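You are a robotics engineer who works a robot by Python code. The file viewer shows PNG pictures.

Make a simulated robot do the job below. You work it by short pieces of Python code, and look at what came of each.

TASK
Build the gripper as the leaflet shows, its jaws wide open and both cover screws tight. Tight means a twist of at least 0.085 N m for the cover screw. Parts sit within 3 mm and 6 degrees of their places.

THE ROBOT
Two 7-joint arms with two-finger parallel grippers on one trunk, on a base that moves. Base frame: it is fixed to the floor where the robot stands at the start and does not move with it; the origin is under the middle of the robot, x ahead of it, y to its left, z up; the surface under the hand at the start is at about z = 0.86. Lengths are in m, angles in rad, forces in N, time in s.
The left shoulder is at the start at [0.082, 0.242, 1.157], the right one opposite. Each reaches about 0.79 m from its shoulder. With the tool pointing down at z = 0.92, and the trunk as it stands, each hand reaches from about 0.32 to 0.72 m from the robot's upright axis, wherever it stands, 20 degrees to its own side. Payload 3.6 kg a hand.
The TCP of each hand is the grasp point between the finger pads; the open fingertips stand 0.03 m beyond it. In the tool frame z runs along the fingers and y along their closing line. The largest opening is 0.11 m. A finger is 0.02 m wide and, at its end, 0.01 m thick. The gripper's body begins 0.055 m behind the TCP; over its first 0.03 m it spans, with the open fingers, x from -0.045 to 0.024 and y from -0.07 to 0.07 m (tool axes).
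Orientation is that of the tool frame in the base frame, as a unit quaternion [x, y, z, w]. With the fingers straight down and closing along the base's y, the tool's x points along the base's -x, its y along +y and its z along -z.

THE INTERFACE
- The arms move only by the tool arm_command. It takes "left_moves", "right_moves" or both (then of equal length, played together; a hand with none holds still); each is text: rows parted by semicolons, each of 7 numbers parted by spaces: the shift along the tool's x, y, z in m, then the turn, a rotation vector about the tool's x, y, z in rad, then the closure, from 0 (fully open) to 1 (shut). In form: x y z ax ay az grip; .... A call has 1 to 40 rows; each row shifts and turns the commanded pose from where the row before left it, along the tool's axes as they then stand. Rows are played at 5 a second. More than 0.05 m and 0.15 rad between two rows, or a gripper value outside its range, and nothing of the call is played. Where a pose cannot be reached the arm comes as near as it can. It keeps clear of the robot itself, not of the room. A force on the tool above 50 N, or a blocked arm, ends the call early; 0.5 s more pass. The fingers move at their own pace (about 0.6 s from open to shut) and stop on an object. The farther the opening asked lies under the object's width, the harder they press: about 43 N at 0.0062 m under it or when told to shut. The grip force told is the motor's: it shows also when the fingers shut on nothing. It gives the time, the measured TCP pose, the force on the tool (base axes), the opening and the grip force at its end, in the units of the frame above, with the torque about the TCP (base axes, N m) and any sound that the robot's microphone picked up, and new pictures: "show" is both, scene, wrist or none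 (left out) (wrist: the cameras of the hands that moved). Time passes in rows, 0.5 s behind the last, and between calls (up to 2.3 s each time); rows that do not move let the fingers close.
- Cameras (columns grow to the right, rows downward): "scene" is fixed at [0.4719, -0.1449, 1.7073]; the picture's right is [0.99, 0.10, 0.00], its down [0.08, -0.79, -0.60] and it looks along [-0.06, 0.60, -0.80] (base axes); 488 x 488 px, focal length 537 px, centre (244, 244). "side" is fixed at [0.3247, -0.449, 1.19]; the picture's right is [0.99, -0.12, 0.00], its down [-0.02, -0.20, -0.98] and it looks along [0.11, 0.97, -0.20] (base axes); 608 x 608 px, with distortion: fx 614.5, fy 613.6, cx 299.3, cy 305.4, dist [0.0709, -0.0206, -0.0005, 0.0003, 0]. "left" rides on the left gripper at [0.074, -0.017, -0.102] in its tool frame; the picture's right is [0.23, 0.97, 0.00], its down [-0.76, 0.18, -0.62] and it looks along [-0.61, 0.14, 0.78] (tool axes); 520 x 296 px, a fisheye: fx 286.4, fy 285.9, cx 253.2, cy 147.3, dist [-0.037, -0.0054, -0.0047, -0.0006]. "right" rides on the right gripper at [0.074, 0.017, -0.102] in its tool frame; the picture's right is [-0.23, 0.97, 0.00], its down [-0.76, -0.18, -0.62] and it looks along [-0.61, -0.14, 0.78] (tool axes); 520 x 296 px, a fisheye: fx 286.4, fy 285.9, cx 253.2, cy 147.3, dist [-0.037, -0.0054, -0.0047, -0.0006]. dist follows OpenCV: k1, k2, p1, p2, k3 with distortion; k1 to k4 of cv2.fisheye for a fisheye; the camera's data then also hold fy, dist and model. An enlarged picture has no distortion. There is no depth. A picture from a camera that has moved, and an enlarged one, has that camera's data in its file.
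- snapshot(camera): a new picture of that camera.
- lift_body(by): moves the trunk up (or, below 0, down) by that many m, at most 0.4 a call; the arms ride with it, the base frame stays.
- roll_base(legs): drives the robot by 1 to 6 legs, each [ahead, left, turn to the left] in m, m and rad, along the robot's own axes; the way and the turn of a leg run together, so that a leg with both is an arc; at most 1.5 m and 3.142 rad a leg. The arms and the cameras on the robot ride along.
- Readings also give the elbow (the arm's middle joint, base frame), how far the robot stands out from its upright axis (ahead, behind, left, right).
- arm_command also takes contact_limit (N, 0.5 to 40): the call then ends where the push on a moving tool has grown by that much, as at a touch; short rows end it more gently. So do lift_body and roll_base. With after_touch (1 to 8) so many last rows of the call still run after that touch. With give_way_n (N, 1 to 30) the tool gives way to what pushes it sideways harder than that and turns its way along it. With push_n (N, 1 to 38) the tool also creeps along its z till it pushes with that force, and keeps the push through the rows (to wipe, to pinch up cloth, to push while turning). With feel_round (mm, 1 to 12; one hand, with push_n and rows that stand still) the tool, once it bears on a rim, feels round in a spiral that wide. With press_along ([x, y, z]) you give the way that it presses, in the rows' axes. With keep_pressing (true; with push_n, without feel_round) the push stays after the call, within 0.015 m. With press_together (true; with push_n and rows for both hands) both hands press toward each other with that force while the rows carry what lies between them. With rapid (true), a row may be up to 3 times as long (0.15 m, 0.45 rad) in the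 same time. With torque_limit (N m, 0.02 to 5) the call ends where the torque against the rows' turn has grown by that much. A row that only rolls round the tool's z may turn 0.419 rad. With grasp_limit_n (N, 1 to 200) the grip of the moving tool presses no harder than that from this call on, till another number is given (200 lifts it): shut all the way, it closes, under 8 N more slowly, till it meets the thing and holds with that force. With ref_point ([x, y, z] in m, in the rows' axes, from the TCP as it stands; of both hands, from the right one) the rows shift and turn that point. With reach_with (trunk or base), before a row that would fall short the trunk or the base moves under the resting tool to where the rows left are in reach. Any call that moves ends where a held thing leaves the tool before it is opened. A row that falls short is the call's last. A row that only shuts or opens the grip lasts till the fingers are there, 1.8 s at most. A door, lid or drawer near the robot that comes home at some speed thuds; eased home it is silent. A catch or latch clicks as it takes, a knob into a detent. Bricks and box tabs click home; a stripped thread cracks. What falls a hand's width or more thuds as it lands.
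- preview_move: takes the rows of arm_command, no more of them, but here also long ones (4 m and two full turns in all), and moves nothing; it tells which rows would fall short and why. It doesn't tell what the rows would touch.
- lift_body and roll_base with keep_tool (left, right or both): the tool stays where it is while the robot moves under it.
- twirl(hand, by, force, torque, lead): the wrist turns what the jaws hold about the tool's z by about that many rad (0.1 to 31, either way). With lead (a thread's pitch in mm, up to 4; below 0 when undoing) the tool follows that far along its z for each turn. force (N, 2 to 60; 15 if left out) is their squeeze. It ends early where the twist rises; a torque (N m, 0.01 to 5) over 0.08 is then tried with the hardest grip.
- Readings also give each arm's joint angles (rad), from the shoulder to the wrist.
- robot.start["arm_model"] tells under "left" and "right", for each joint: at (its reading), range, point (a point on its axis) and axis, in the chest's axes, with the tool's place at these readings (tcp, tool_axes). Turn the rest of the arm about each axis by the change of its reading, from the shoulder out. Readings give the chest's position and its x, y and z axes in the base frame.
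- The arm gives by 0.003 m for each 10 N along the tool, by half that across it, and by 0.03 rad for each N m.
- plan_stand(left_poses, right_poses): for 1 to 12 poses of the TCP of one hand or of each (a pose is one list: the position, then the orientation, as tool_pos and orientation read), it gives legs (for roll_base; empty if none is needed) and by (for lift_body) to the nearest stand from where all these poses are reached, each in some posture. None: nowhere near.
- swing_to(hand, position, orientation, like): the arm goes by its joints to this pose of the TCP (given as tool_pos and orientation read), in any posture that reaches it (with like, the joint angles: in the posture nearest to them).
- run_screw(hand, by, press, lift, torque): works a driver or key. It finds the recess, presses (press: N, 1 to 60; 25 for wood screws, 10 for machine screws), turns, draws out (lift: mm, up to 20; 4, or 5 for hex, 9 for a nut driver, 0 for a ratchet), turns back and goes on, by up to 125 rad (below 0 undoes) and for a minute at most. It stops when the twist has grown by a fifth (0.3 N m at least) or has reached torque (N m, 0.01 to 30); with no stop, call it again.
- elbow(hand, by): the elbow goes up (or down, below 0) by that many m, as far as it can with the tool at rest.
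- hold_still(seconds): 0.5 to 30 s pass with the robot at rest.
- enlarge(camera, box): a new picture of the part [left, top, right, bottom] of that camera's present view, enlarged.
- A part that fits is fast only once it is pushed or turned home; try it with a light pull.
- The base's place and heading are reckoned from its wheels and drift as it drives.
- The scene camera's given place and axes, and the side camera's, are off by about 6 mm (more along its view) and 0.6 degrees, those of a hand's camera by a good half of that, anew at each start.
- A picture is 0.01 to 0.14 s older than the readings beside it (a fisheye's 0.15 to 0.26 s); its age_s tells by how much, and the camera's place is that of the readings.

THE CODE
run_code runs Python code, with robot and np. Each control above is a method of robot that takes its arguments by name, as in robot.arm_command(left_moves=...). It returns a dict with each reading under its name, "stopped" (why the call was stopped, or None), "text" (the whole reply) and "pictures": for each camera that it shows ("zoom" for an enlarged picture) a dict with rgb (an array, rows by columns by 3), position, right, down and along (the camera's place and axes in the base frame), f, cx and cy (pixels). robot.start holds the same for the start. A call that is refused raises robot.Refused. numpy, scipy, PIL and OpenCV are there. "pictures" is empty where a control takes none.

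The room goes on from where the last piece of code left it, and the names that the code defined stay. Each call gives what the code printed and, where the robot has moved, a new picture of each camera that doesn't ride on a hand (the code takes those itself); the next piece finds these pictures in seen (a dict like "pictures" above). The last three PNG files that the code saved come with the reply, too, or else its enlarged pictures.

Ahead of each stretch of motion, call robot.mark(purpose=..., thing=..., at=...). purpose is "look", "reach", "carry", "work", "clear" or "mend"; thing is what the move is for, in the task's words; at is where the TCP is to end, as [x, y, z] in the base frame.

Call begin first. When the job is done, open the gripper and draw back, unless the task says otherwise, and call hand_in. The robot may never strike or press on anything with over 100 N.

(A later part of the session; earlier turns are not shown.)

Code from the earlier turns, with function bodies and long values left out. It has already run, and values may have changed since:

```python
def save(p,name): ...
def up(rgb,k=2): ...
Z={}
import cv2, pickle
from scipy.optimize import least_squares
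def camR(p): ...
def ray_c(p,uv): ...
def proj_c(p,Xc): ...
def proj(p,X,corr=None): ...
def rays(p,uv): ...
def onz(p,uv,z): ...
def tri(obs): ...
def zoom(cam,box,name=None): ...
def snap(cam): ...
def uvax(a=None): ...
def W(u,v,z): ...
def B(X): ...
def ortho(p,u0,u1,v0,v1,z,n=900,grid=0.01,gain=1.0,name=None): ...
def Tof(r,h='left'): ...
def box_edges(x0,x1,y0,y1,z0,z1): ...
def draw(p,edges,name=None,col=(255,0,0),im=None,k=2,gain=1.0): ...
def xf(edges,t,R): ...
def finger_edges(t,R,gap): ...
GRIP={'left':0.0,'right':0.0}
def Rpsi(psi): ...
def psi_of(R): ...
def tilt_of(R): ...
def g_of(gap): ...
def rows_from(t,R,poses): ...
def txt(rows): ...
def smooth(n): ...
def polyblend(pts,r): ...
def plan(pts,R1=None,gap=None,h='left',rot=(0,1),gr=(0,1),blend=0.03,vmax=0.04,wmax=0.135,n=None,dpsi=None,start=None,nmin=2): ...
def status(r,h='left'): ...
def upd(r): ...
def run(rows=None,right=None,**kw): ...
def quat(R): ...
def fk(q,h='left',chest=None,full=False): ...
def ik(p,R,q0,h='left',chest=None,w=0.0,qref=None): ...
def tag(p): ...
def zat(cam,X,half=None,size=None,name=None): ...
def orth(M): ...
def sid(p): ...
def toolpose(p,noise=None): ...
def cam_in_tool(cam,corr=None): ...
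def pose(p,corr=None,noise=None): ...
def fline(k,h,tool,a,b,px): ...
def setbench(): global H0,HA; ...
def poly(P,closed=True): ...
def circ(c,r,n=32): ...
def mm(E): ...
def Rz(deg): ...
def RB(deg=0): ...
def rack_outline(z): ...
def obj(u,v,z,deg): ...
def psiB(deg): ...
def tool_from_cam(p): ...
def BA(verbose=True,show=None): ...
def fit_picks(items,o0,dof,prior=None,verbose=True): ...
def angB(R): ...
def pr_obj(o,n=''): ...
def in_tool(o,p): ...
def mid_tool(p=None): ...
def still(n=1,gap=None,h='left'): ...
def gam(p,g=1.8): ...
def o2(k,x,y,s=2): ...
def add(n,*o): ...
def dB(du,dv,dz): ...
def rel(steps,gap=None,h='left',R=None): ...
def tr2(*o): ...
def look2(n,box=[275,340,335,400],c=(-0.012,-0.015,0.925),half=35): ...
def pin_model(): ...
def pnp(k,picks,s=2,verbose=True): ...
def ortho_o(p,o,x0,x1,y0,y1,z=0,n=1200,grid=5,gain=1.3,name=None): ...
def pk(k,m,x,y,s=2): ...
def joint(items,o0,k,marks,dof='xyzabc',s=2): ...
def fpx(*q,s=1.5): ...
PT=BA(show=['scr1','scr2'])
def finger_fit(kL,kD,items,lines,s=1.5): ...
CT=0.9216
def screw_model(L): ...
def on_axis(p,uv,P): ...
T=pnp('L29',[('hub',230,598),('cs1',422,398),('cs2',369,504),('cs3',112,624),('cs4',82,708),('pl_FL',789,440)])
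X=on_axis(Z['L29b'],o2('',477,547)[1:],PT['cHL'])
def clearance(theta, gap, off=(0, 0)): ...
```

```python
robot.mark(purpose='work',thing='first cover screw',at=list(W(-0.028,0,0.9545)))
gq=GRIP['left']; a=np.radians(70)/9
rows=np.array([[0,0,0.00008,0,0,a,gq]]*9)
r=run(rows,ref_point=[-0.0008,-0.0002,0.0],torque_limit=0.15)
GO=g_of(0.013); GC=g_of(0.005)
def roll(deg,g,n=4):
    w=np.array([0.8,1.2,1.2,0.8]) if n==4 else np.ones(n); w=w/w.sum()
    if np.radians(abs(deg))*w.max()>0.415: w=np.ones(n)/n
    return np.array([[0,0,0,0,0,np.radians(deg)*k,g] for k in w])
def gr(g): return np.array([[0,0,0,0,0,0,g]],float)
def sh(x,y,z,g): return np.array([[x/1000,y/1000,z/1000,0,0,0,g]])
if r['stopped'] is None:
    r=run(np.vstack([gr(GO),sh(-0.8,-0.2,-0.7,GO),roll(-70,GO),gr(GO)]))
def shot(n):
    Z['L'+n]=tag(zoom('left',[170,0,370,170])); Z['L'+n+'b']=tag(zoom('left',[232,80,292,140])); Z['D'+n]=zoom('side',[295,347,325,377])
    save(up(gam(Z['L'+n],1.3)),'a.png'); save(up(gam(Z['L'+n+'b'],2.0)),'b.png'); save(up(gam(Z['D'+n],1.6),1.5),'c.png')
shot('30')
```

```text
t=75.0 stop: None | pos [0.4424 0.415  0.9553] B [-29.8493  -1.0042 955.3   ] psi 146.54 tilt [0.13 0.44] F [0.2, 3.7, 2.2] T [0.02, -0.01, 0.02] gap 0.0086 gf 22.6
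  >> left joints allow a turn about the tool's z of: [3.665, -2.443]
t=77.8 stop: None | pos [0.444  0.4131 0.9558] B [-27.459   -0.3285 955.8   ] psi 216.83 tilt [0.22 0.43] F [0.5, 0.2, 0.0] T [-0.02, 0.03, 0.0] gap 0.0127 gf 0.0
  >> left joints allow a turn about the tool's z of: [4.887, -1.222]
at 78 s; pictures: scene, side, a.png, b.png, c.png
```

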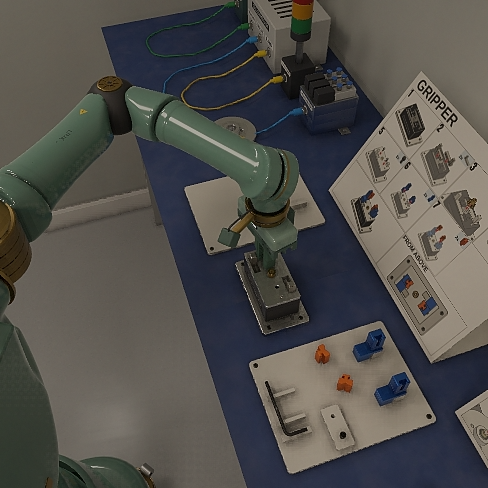

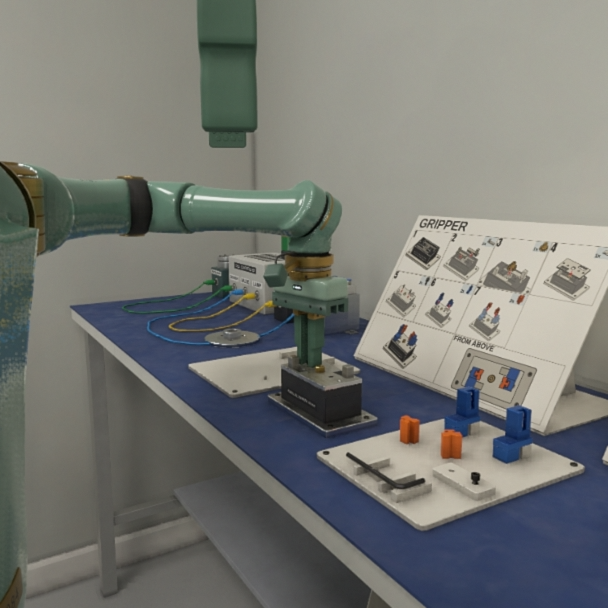

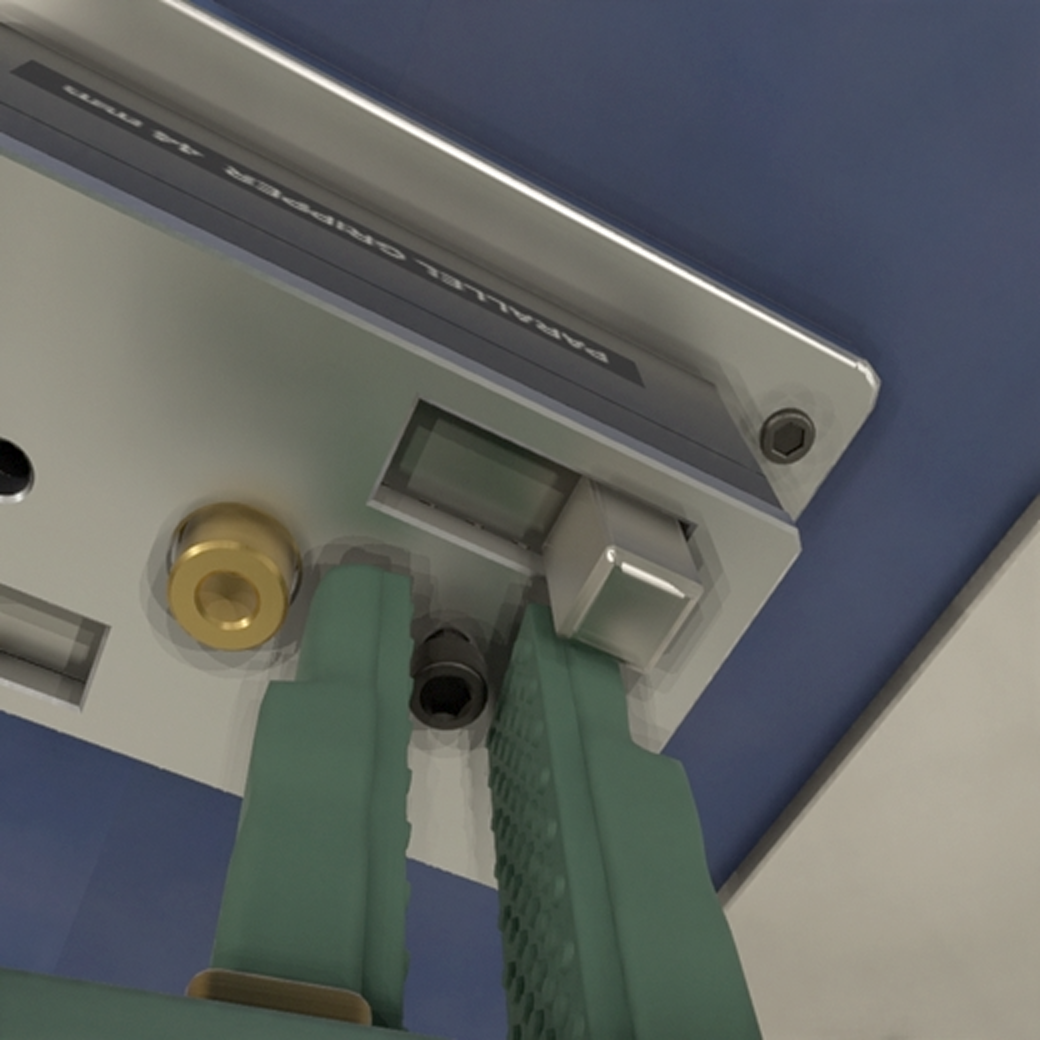

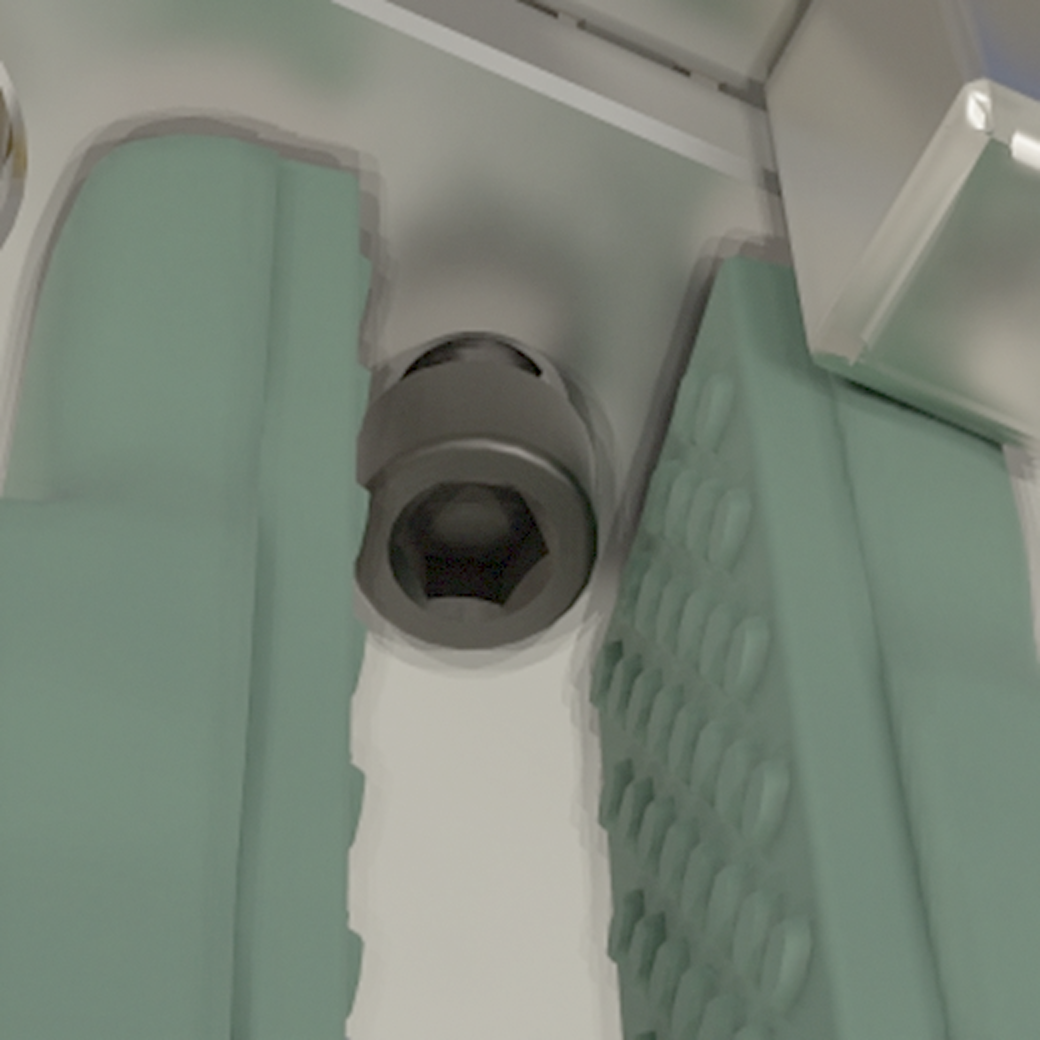

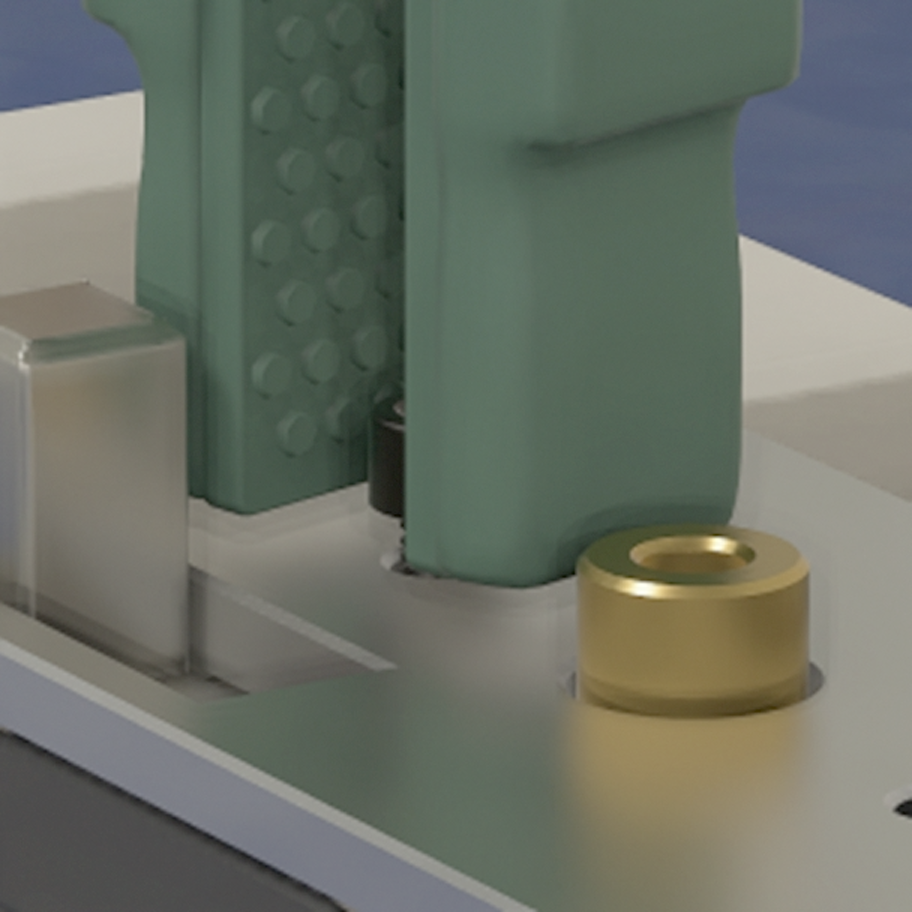

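```python
def track(kr,picks,kn,s=2,w=14,S=22):
    A=cv2.cvtColor(gam(Z[kr],1.5),cv2.COLOR_RGB2GRAY).astype(np.float32); Bm=cv2.cvtColor(gam(Z[kn],1.5),cv2.COLOR_RGB2GRAY).astype(np.float32); out=[]
    for n,x,y in picks:
        c=((x+.5)/s-.5,(y+.5)/s-.5)
        tpl=cv2.getRectSubPix(A,(2*w+1,2*w+1),c); reg=cv2.getRectSubPix(Bm,(2*(w+S)+1,2*(w+S)+1),c)
        m=cv2.matchTemplate(reg,tpl,cv2.TM_CCOEFF_NORMED); j,i=np.unravel_index(m.argmax(),m.shape)
        if m.max()<0.75 or min(i,j)==0 or max(i,j)==2*S: continue
        dx=0.5*(m[j,i-1]-m[j,i+1])/(m[j,i-1]-2*m[j,i]+m[j,i+1]); dy=0.5*(m[j-1,i]-m[j+1,i])/(m[j-1,i]-2*m[j,i]+m[j+1,i])
        out.append((n,x+s*(i-S+dx),y+s*(j-S+dy)))
    return out
PK29=[('hub',230,598),('cs1',422,398),('cs2',369,504),('cs3',112,624),('cs4',82,708),('pl_FL',789,440)]
T=pnp('L30',track('L29',PK29,'L30')); pr_obj(T,'tool')
X=on_axis(Z['L30b'],o2('',472,546)[1:],PT['cHL']); print('head top',B(X)*1e3,'in tool',(X-T[0])@T[1]*1e3)
print('head by side',B(on_axis(Z['D30'],o2('',437,410,1.5)[1:],PT['cHL']))*1e3)
```

```text
pnp res [-0.1 -1.3  0.4 -1.1  0.4  0.7  0.3 -0.6 -0.5  0.9 -0.8  3.9] true-TCP [-0.66  0.46 -2.38] [0.01 0.03 0.02]
tool B [-28.15  -0.74 953.42] ang 282.54 tilt [-0.33  0.36]
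head top [-27.9102   0.0483 931.3627] in tool [-0.5515 -0.4992 22.0587]
head by side [-28.2829  -0.453  931.1969]
at 78 s; pictures: none, as the robot has not moved
```

```python
SW=77
def stroke(): return np.vstack([gr(GC),roll(SW,GC),gr(GO),roll(-SW,GO)])
first=rel([(0.1,0.5,0.3,-0.6)]); first[:,6]=GO
rows=np.vstack([first,stroke(),stroke(),stroke(),gr(GC),roll(SW,GC),gr(GO),gr(GO)])
r=run(rows)
Z['L31']=tag(zoom('left',[170,0,370,170])); Z['L31b']=tag(zoom('left',[232,80,292,140])); Z['D31']=zoom('side',[295,347,325,377])
save(up(gam(Z['L31'],1.3)),'a.png'); save(up(gam(Z['L31b'],2.0)),'b.png'); save(up(gam(Z['D31'],1.6),1.5),'c.png')
```

```text
t=88.9 stop: None | pos [0.4439 0.413  0.9557] B [-27.4091  -0.4608 955.7   ] psi 139.14 tilt [ 0.36 -0.01] F [0.0, 0.2, 0.2] T [-0.01, -0.01, -0.01] gap 0.0132 gf 0.0
  >> left joints allow a turn about the tool's z of: [3.491, -2.618]
at 89 s; pictures: scene, side, a.png, b.png, c.png
```

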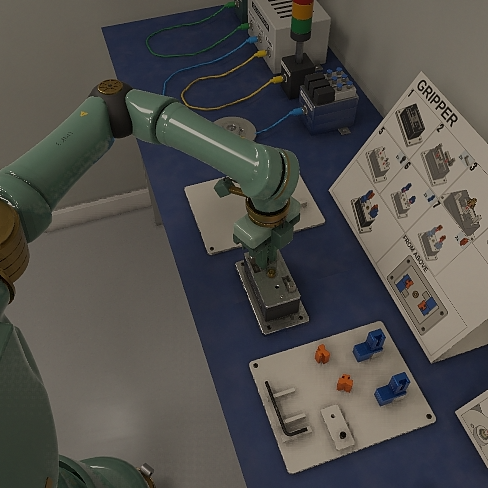

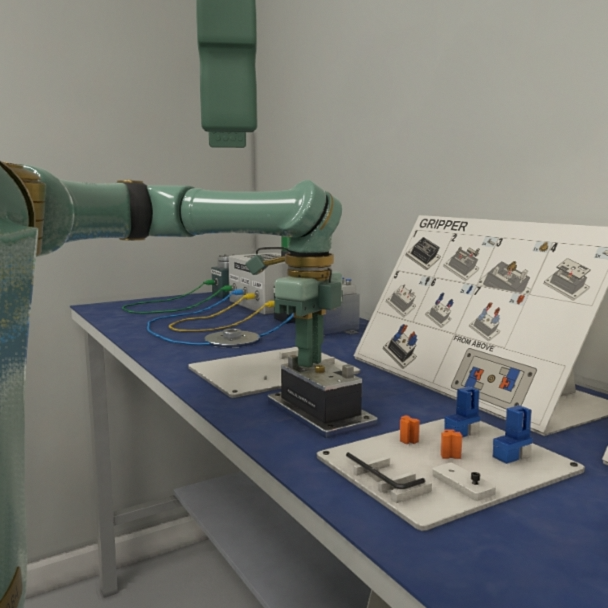

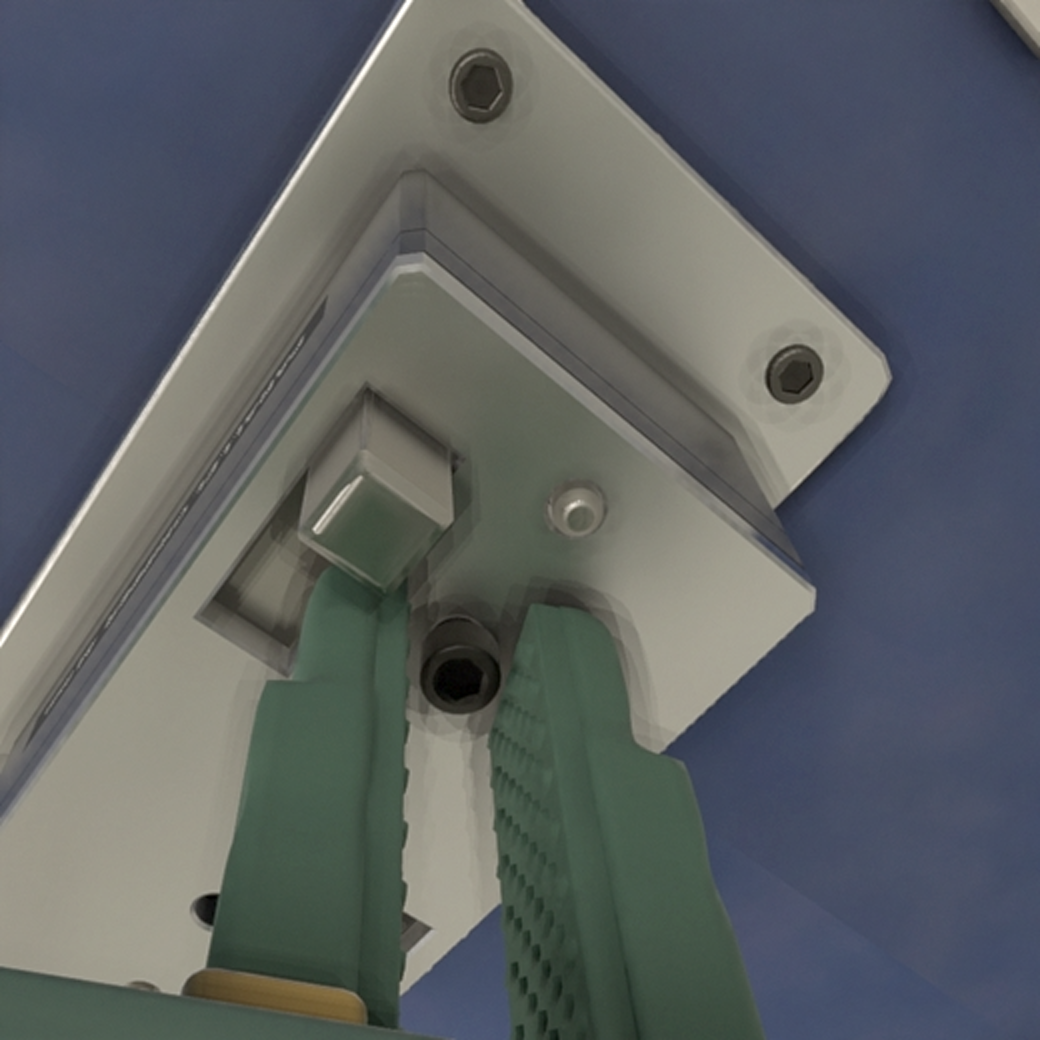

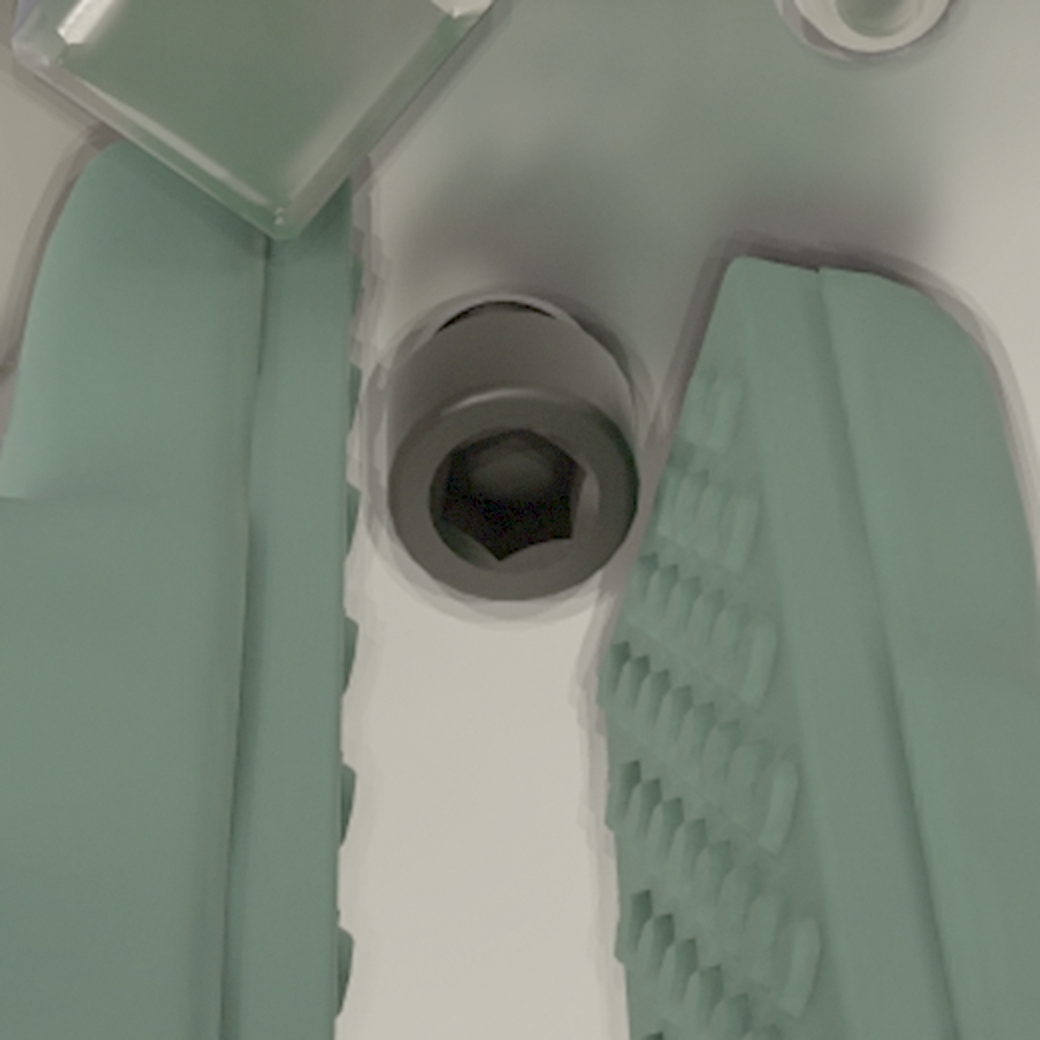

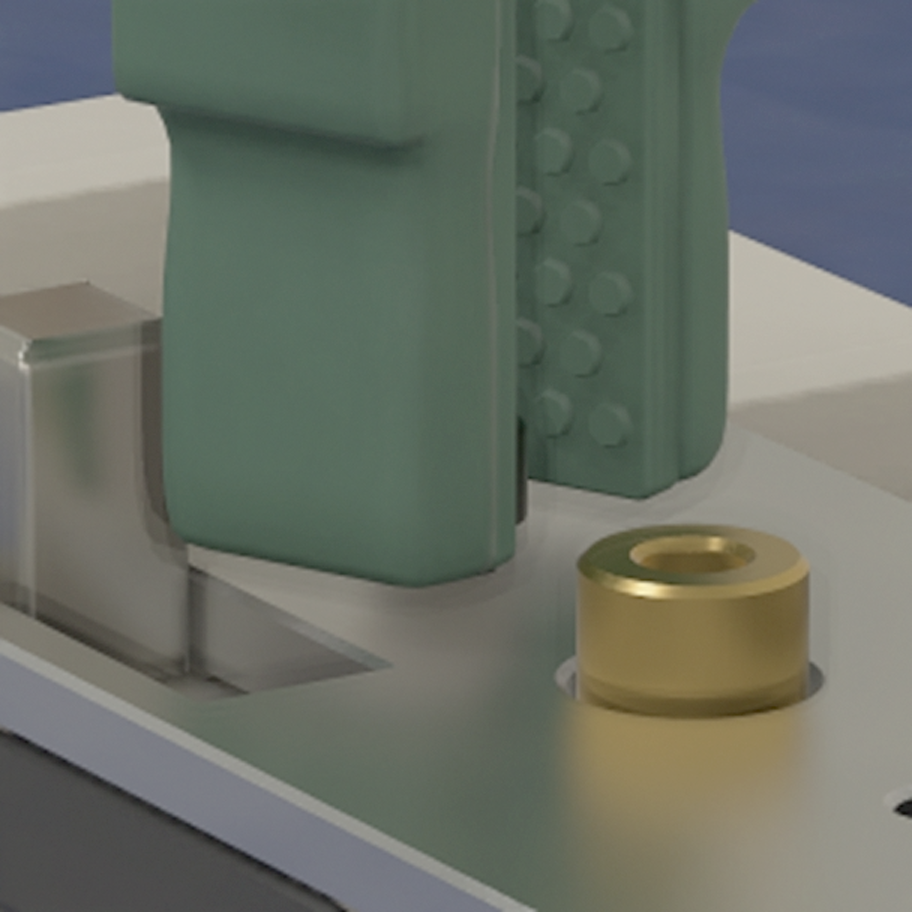

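```python
PT['cs5']=W(-0.0472,-0.0276,CT); PT['cs6']=W(-0.0472,-0.0137,CT)
T=pnp('L31',[('pl_FL',481,88),('pl_BL',795,375),('dowelL',577,517),('cs1',193,618),('cs2',288,679),('cs5',366,383),('cs6',468,460),('cs4',432,929)]); pr_obj(T,'tool')
def head_fit(kL,c,kD,edge_x,edge_y,side):
    # head centre from the hand camera, and one vertical silhouette edge from the side camera
    def f(x):
        res=list(proj(Z[kL],x)[0]-o2('',*c)[1:])
        R,t=pose(Z[kD]); rgt=R[:,0].copy(); rgt[2]=0
        q=proj(Z[kD],x+side*0.005*rgt-[0,0,0.0055])[0]; e=q-np.array(o2('',edge_x,edge_y,1.5)[1:])
        return res+[e[0],e[1]*0.5]
    s=least_squares(f,PT['cHL']+[0,0,0.01],x_scale=1e-3); print(B(s.x)*1e3,s.fun.round(1)); return s.x
X30=head_fit('L30b',(472,546),'D30',370,503,-1); X31=head_fit('L31b',(514,497),'D31',528,513,1)
print('in tool',(X31-T[0])@T[1]*1e3)
```

```text
pnp res [-0.3 -0.3 -1.   1.2 -0.6 -0.   0.2 -0.  -0.1 -0.2  0.9 -0.5 -0.4 -0.5  2.1  1.1] true-TCP [ 0.46 -0.13 -1.65] [-0.05  0.06 -0.01]
tool B [-27.1   -0.1  954.05] ang 204.81 tilt [0.18 0.25]
[-28.1185   0.4546 930.6327] [-0.1  0.1 -0.2  0.1]
[-28.2304   0.3367 930.1794] [-0.4 -0.8  0.9 -1. ]
in tool [ 0.9512  0.8025 23.866 ]
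at 89 s; pictures: none, as the robot has not moved
```

```python
def stroke2(): return np.vstack([roll(-SW,GO),gr(GC),roll(SW,GC),gr(GO)])
first=rel([(-0.8,0.1,0)]); first[:,6]=GO
r=run(np.vstack([first,stroke2(),stroke2(),stroke2(),gr(GO)]))
PK31=[('pl_FL',481,88),('pl_BL',795,375),('dowelL',577,517),('cs1',193,618),('cs2',288,679),('cs5',366,383),('cs6',468,460)]
def shot2(n,ref='L31',PK=None,hole='cHL',c0=(514,497)):
    Z['L'+n]=tag(zoom('left',[170,0,370,170])); Z['L'+n+'b']=tag(zoom('left',[232,80,292,140])); Z['D'+n]=zoom('side',[295,347,325,377] if hole=='cHL' else [316,357,346,387])
    save(np.hstack([up(gam(Z['L'+n+'b'],2.0),1.4),up(gam(Z['D'+n],1.6),728/608)[:728]]),'b.png')
    T=pnp('L'+n,track(ref,PK or PK31,'L'+n)); pr_obj(T,'tool')
    # head outline: ellipse fit to the dark blob's lower half
    g=cv2.cvtColor(gam(Z['L'+n+'b'],2.0),cv2.COLOR_RGB2HSV)
    m=((g[...,2]<105)&(g[...,1]<90)).astype(np.uint8); m=cv2.morphologyEx(m,cv2.MORPH_CLOSE,np.ones((9,9))); m=cv2.morphologyEx(m,cv2.MORPH_OPEN,np.ones((15,15)))
    nl,lab,st,ce=cv2.connectedComponentsWithStats(m); k=1+np.argmin(np.linalg.norm(ce[1:]-[250,245],axis=1))
    ys,xs=np.nonzero(lab==k); yb=ys.max(); xc=xs[ys>yb-10].mean()
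    c=(xc,yb+0.5-52.0); X=on_axis(Z['L'+n+'b'],c,PT[hole]); print('head px',np.array(c)*2+.5,'head top',B(X)*1e3,'left %.2f mm'%((X[2]-CT)*1e3-6),'in tool',(X-T[0])@T[1]*1e3)
    return T,X
T,X=shot2('32')
X=on_axis(Z['L31b'],o2('',514,497)[1:],PT['cHL']); print('before',B(X)*1e3)
```

```text
t=97.8 stop: None | pos [0.4443 0.4148 0.9566] B [-28.8847   0.6449 956.6   ] psi 138.89 tilt [0.3  0.13] F [-0.9, -0.4, 0.0] T [0.01, 0.04, 0.01] gap 0.0132 gf 0.0
  >> left joints allow a turn about the tool's z of: [3.491, -2.618]
pnp res [-0.  -0.1 -0.2  1.  -0.2  0.3  0.6  0.8 -2.  -0.8  1.1 -0.3 -0.  -0.8] true-TCP [-0.07 -1.08 -2.26] [-0.01 -0.05  0.01]
tool B [-27.92   0.14 954.34] ang 204.58 tilt [0.03 0.37]
head px [486.3444 491.5   ] head top [-28.1131   0.1301 929.3443] left 1.74 mm in tool [ 0.2538 -0.0683 24.9917]
before [-28.2866   0.3215 930.3897]
at 98 s; pictures: scene, side, b.png
```

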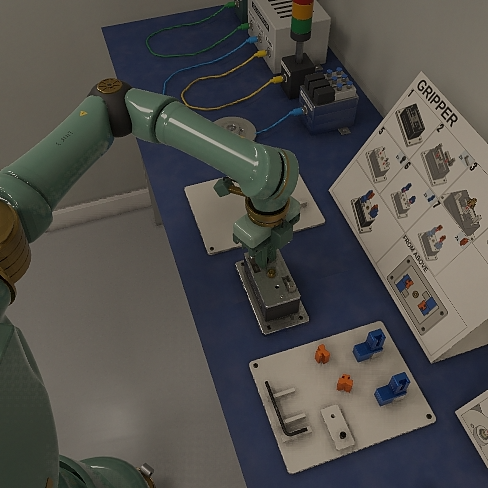

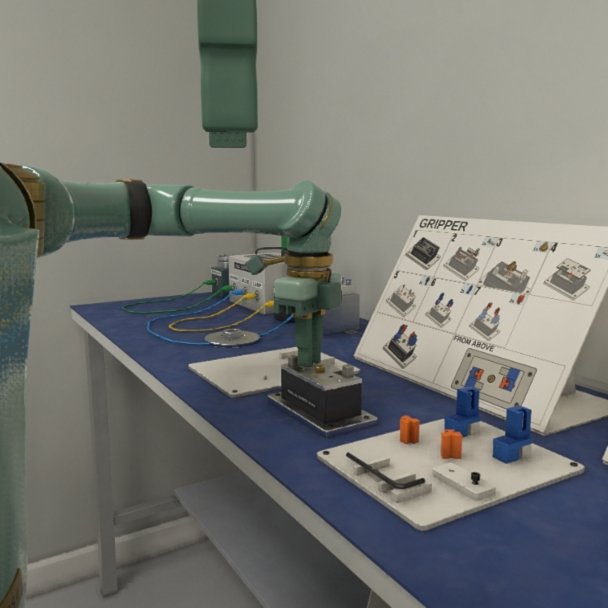

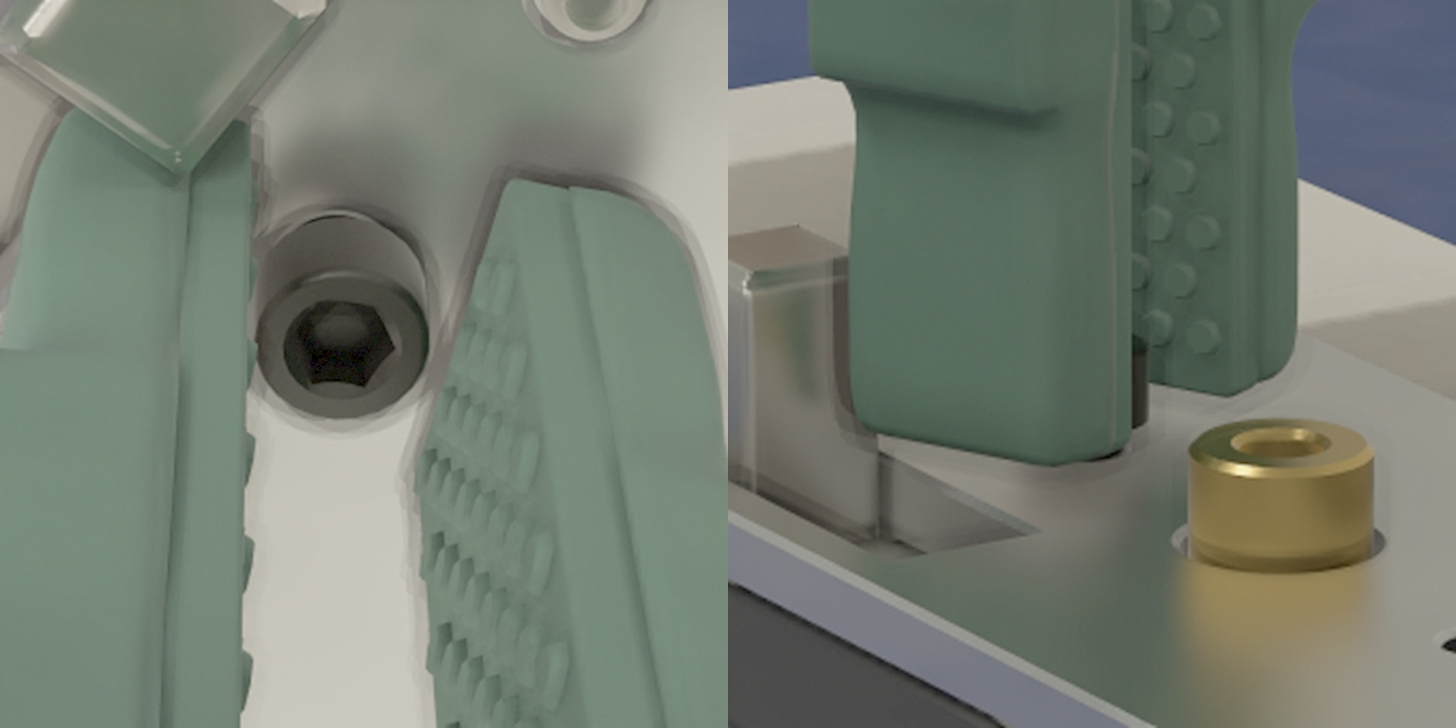

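```python
r=run(np.vstack([stroke2(),stroke2(),stroke2(),stroke2()]),torque_limit=0.07)
if r['stopped'] is None: T,X=shot2('33')
```

```text
t=109.3 stop: None | pos [0.4439 0.4137 0.9548] B [-28.047   -0.1726 954.8   ] psi 138.89 tilt [0.3  0.13] F [-0.5, 0.5, -0.1] T [0.0, 0.04, 0.0] gap 0.0124 gf 0.0
  >> left joints allow a turn about the tool's z of: [3.491, -2.618]
pnp res [-2.6 -0.  -0.1 -1.5  0.1 -0.8  2.   2.6 -0.5  0.1  0.5  0.6 -0.1 -0.4] true-TCP [ 0.02 -0.15 -1.69] [-0.11  0.03  0.12]
tool B [-27.9   -0.21 953.11] ang 204.70 tilt [0.09 0.25]
head px [486.4321 501.5   ] head top [-27.8821  -0.1361 928.4997] left 0.90 mm in tool [ 0.0342 -0.0185 24.6147]
at 109 s; pictures: scene, side, b.png
```

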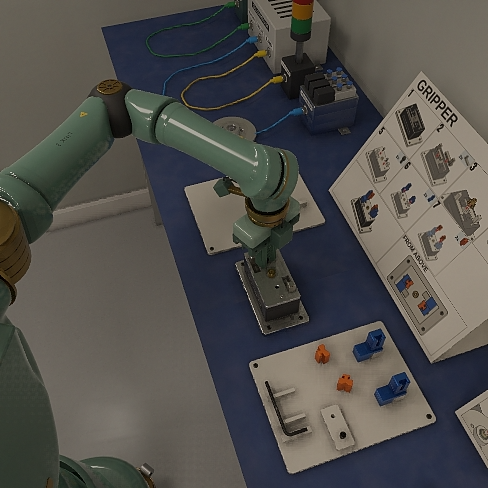

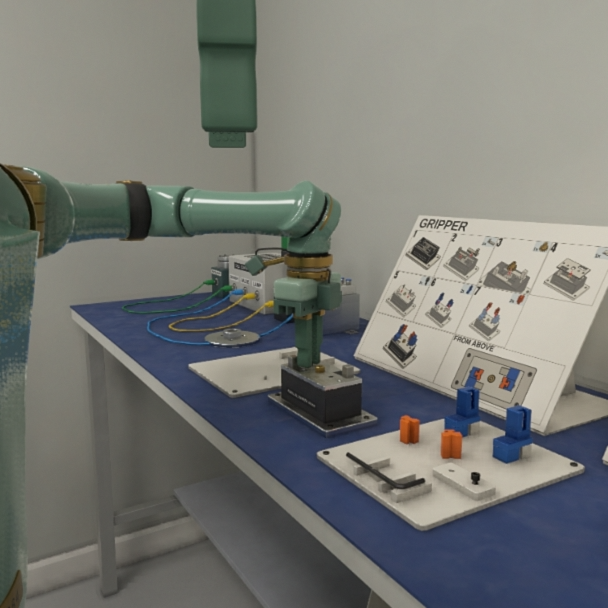

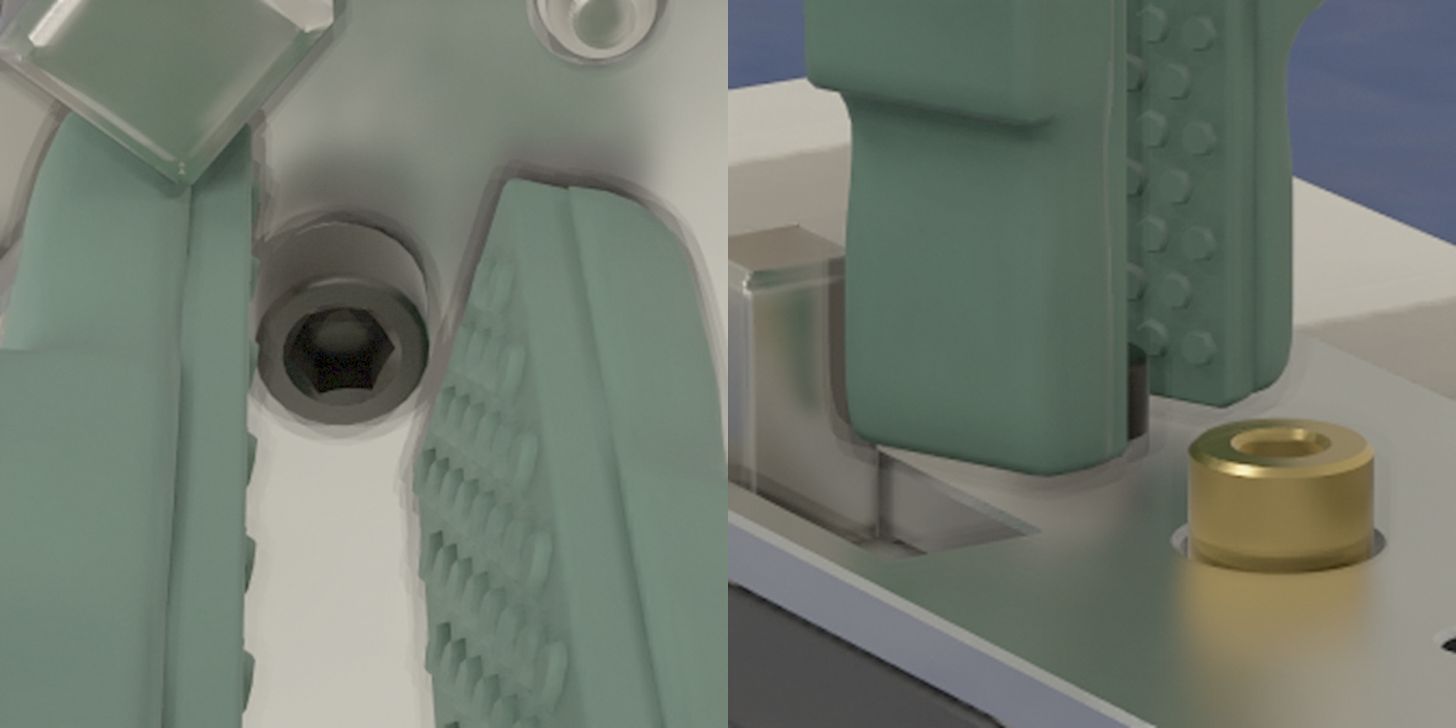

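```python
first=rel([(0,0.2,0.9)]); first[:,6]=GO
r=run(np.vstack([first,stroke2(),stroke2(),stroke2(),roll(-SW,GO),gr(GC),roll(SW,GC)]),torque_limit=0.07)
Z['D34']=zoom('side',[295,347,325,377]); Z['L34b']=tag(zoom('left',[232,80,292,140]))
save(np.hstack([up(gam(Z['L34b'],2.0),1.4),up(gam(Z['D34'],1.6),728/608)[:728]]),'b.png')
```

```text
t=120.7 stop: None | pos [0.4459 0.4141 0.9571] B [-27.588    1.8147 957.1   ] psi 138.89 tilt [ 0.47 -0.05] F [1.9, -1.4, 0.3] T [-0.09, -0.03, 0.04] gap 0.0075 gf 31.8
  >> left joints allow a turn about the tool's z of: [3.491, -2.618]
at 121 s; pictures: scene, side, b.png
```

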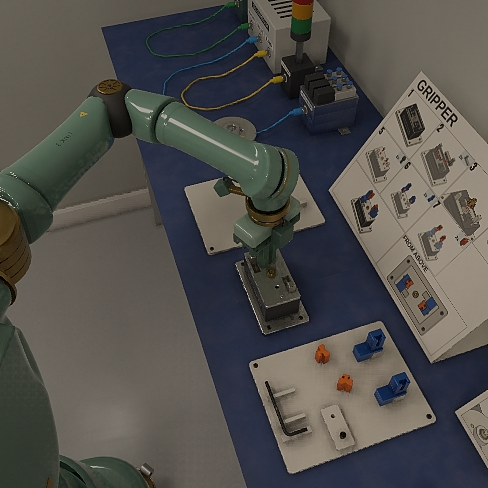

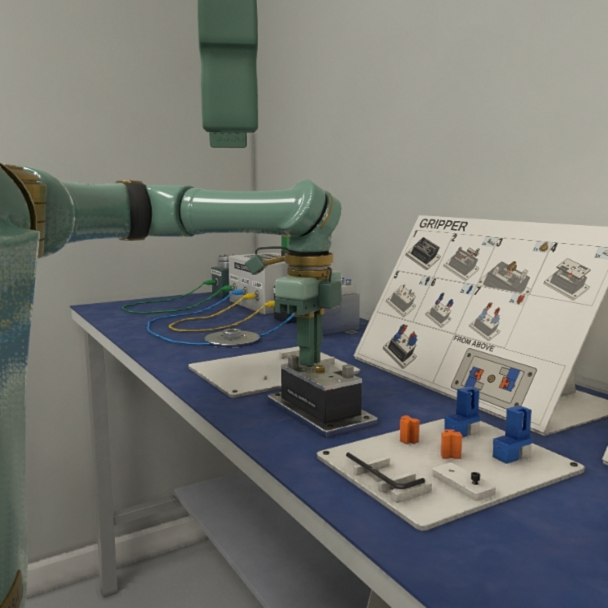

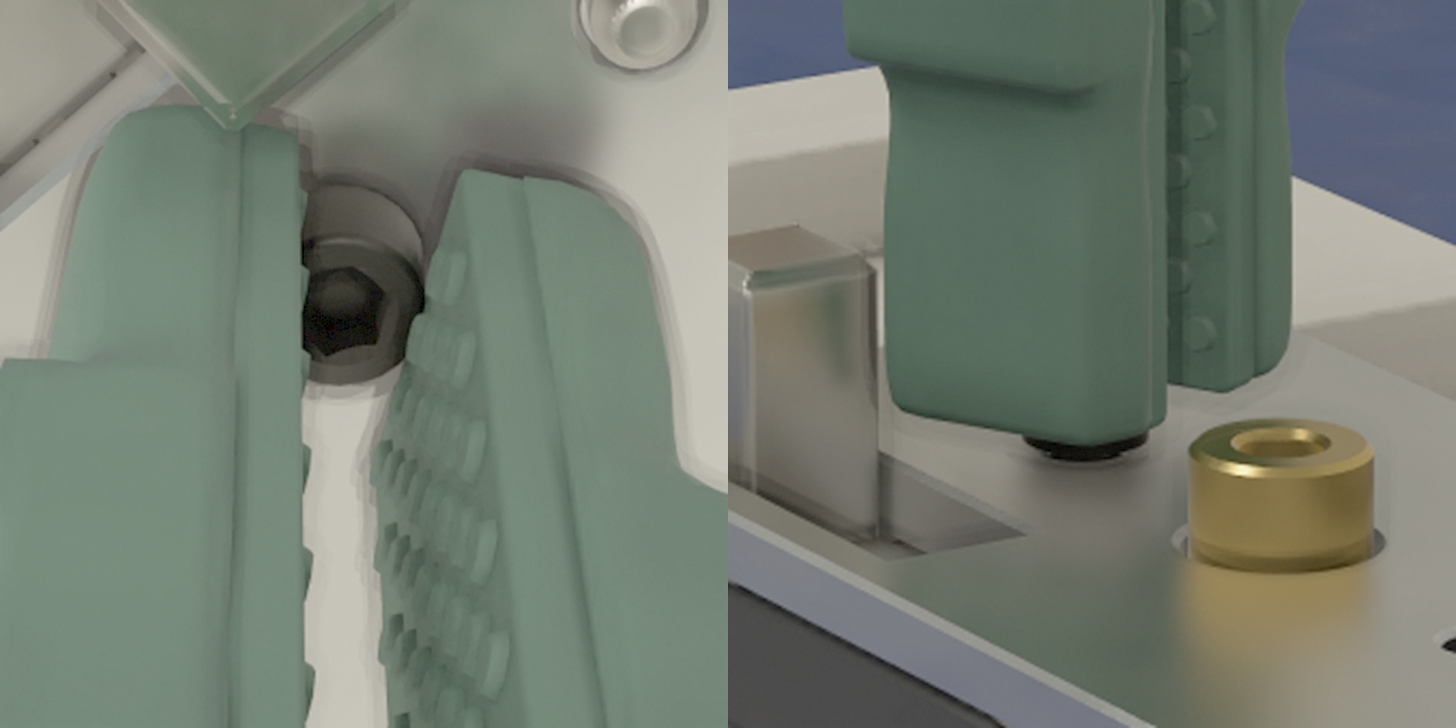

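```python
Z['D34b']=zoom('side',[301,358,319,376])
a=up(gam(Z['D33'],1.6),1.25); b=up(gam(Z['D34'],1.6),1.25); save(np.hstack([a,b]),'a.png')
E=xf(mm(circ((0,0,0),5)+circ((0,0,0),3.85)),PT['cHL'],np.eye(3))
draw(Z['D34b'],E,'b.png',k=1.5,gain=1.8);
```

```text
at 121 s; pictures: a.png, b.png
```

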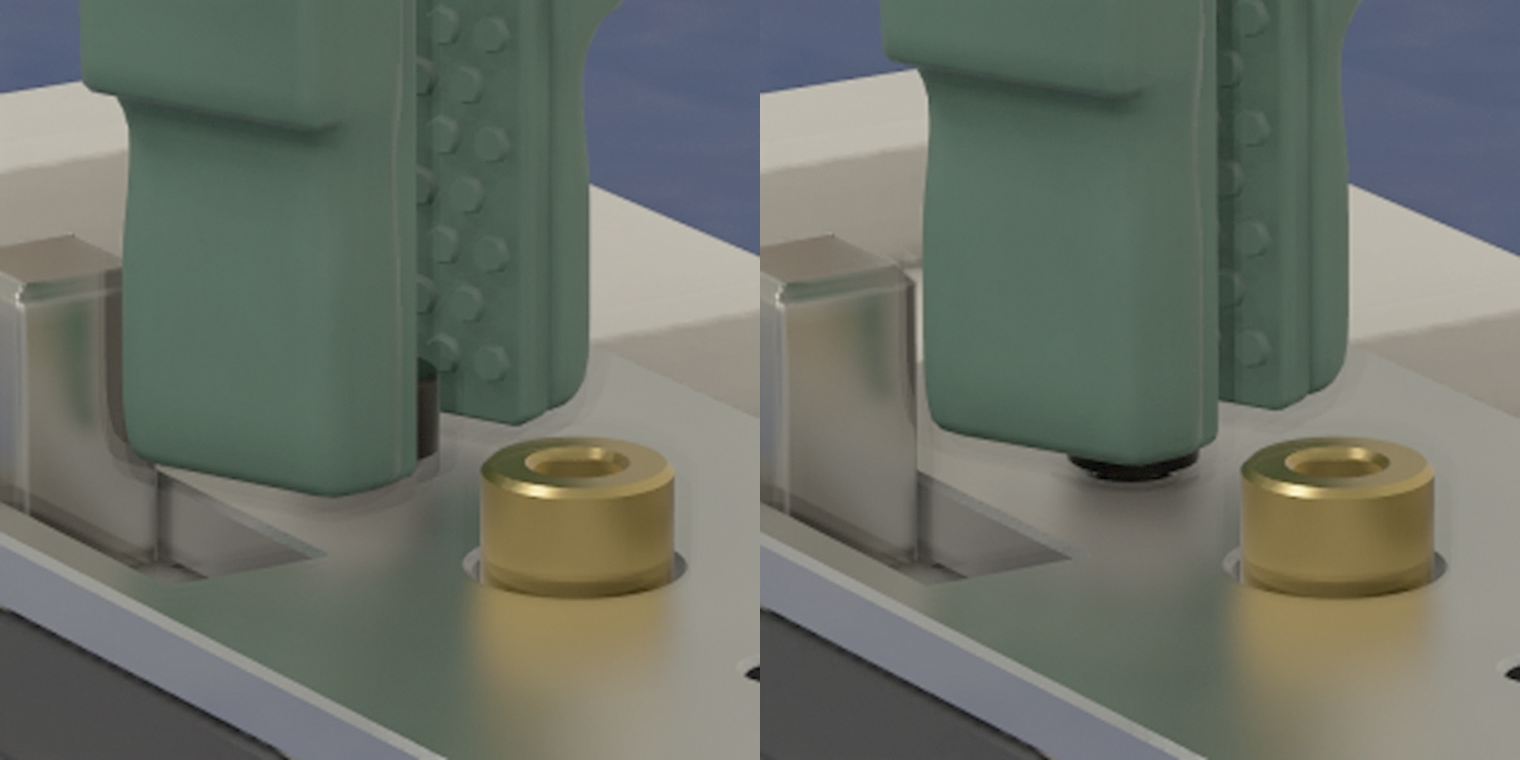

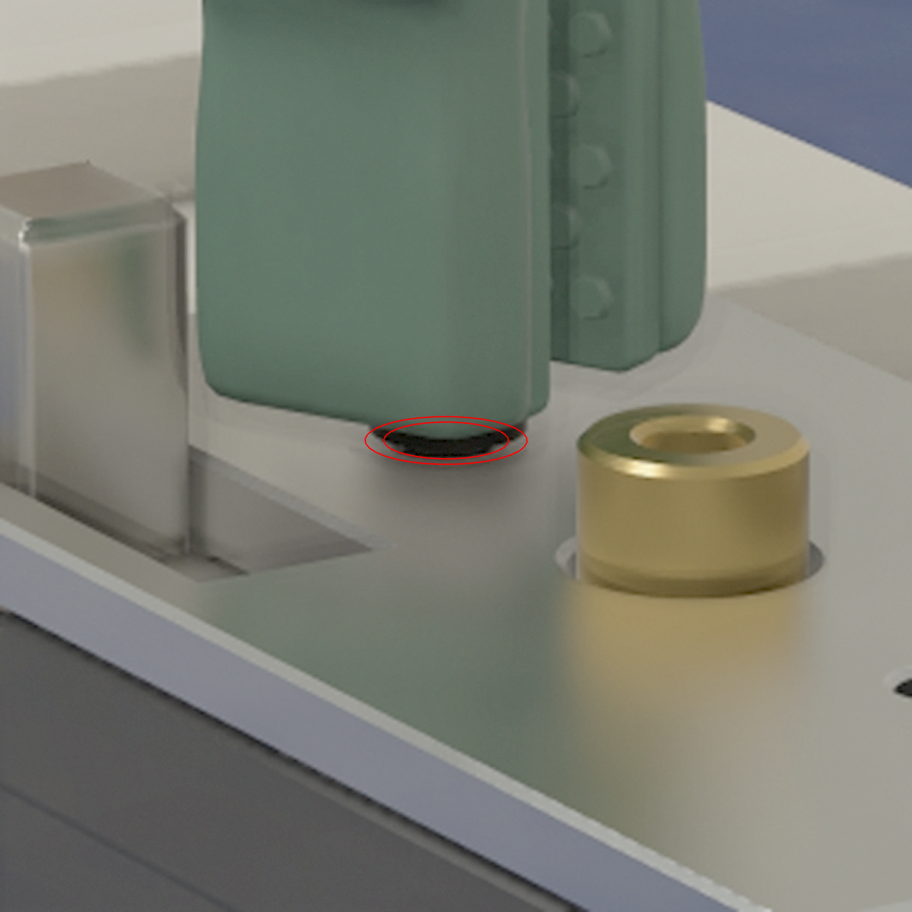

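```python
first=rel([(0,-0.3,-0.6)]); first[:,6]=GO
r=run(np.vstack([gr(GO),first,stroke2(),stroke2(),roll(-SW,GO),gr(GC),roll(SW,GC),gr(GC),gr(GC)]),torque_limit=0.07)
Z['D35b']=zoom('side',[301,358,319,376]); Z['L35b']=tag(zoom('left',[232,80,292,140]))
save(np.hstack([up(gam(Z['L35b'],2.0),1.4),draw(Z['D35b'],E,k=728/608,gain=1.8)[:728]]),'b.png')
```

```text
t=130.2 stop: None | pos [0.4438 0.4144 0.9575] B [-28.7261   0.0245 957.5   ] psi 138.78 tilt [ 0.47 -0.05] F [1.8, 2.1, 1.8] T [0.02, -0.04, 0.0] gap 0.0075 gf 30.7
  >> left joints allow a turn about the tool's z of: [3.491, -2.618]
at 130 s; pictures: scene, side, b.png
```

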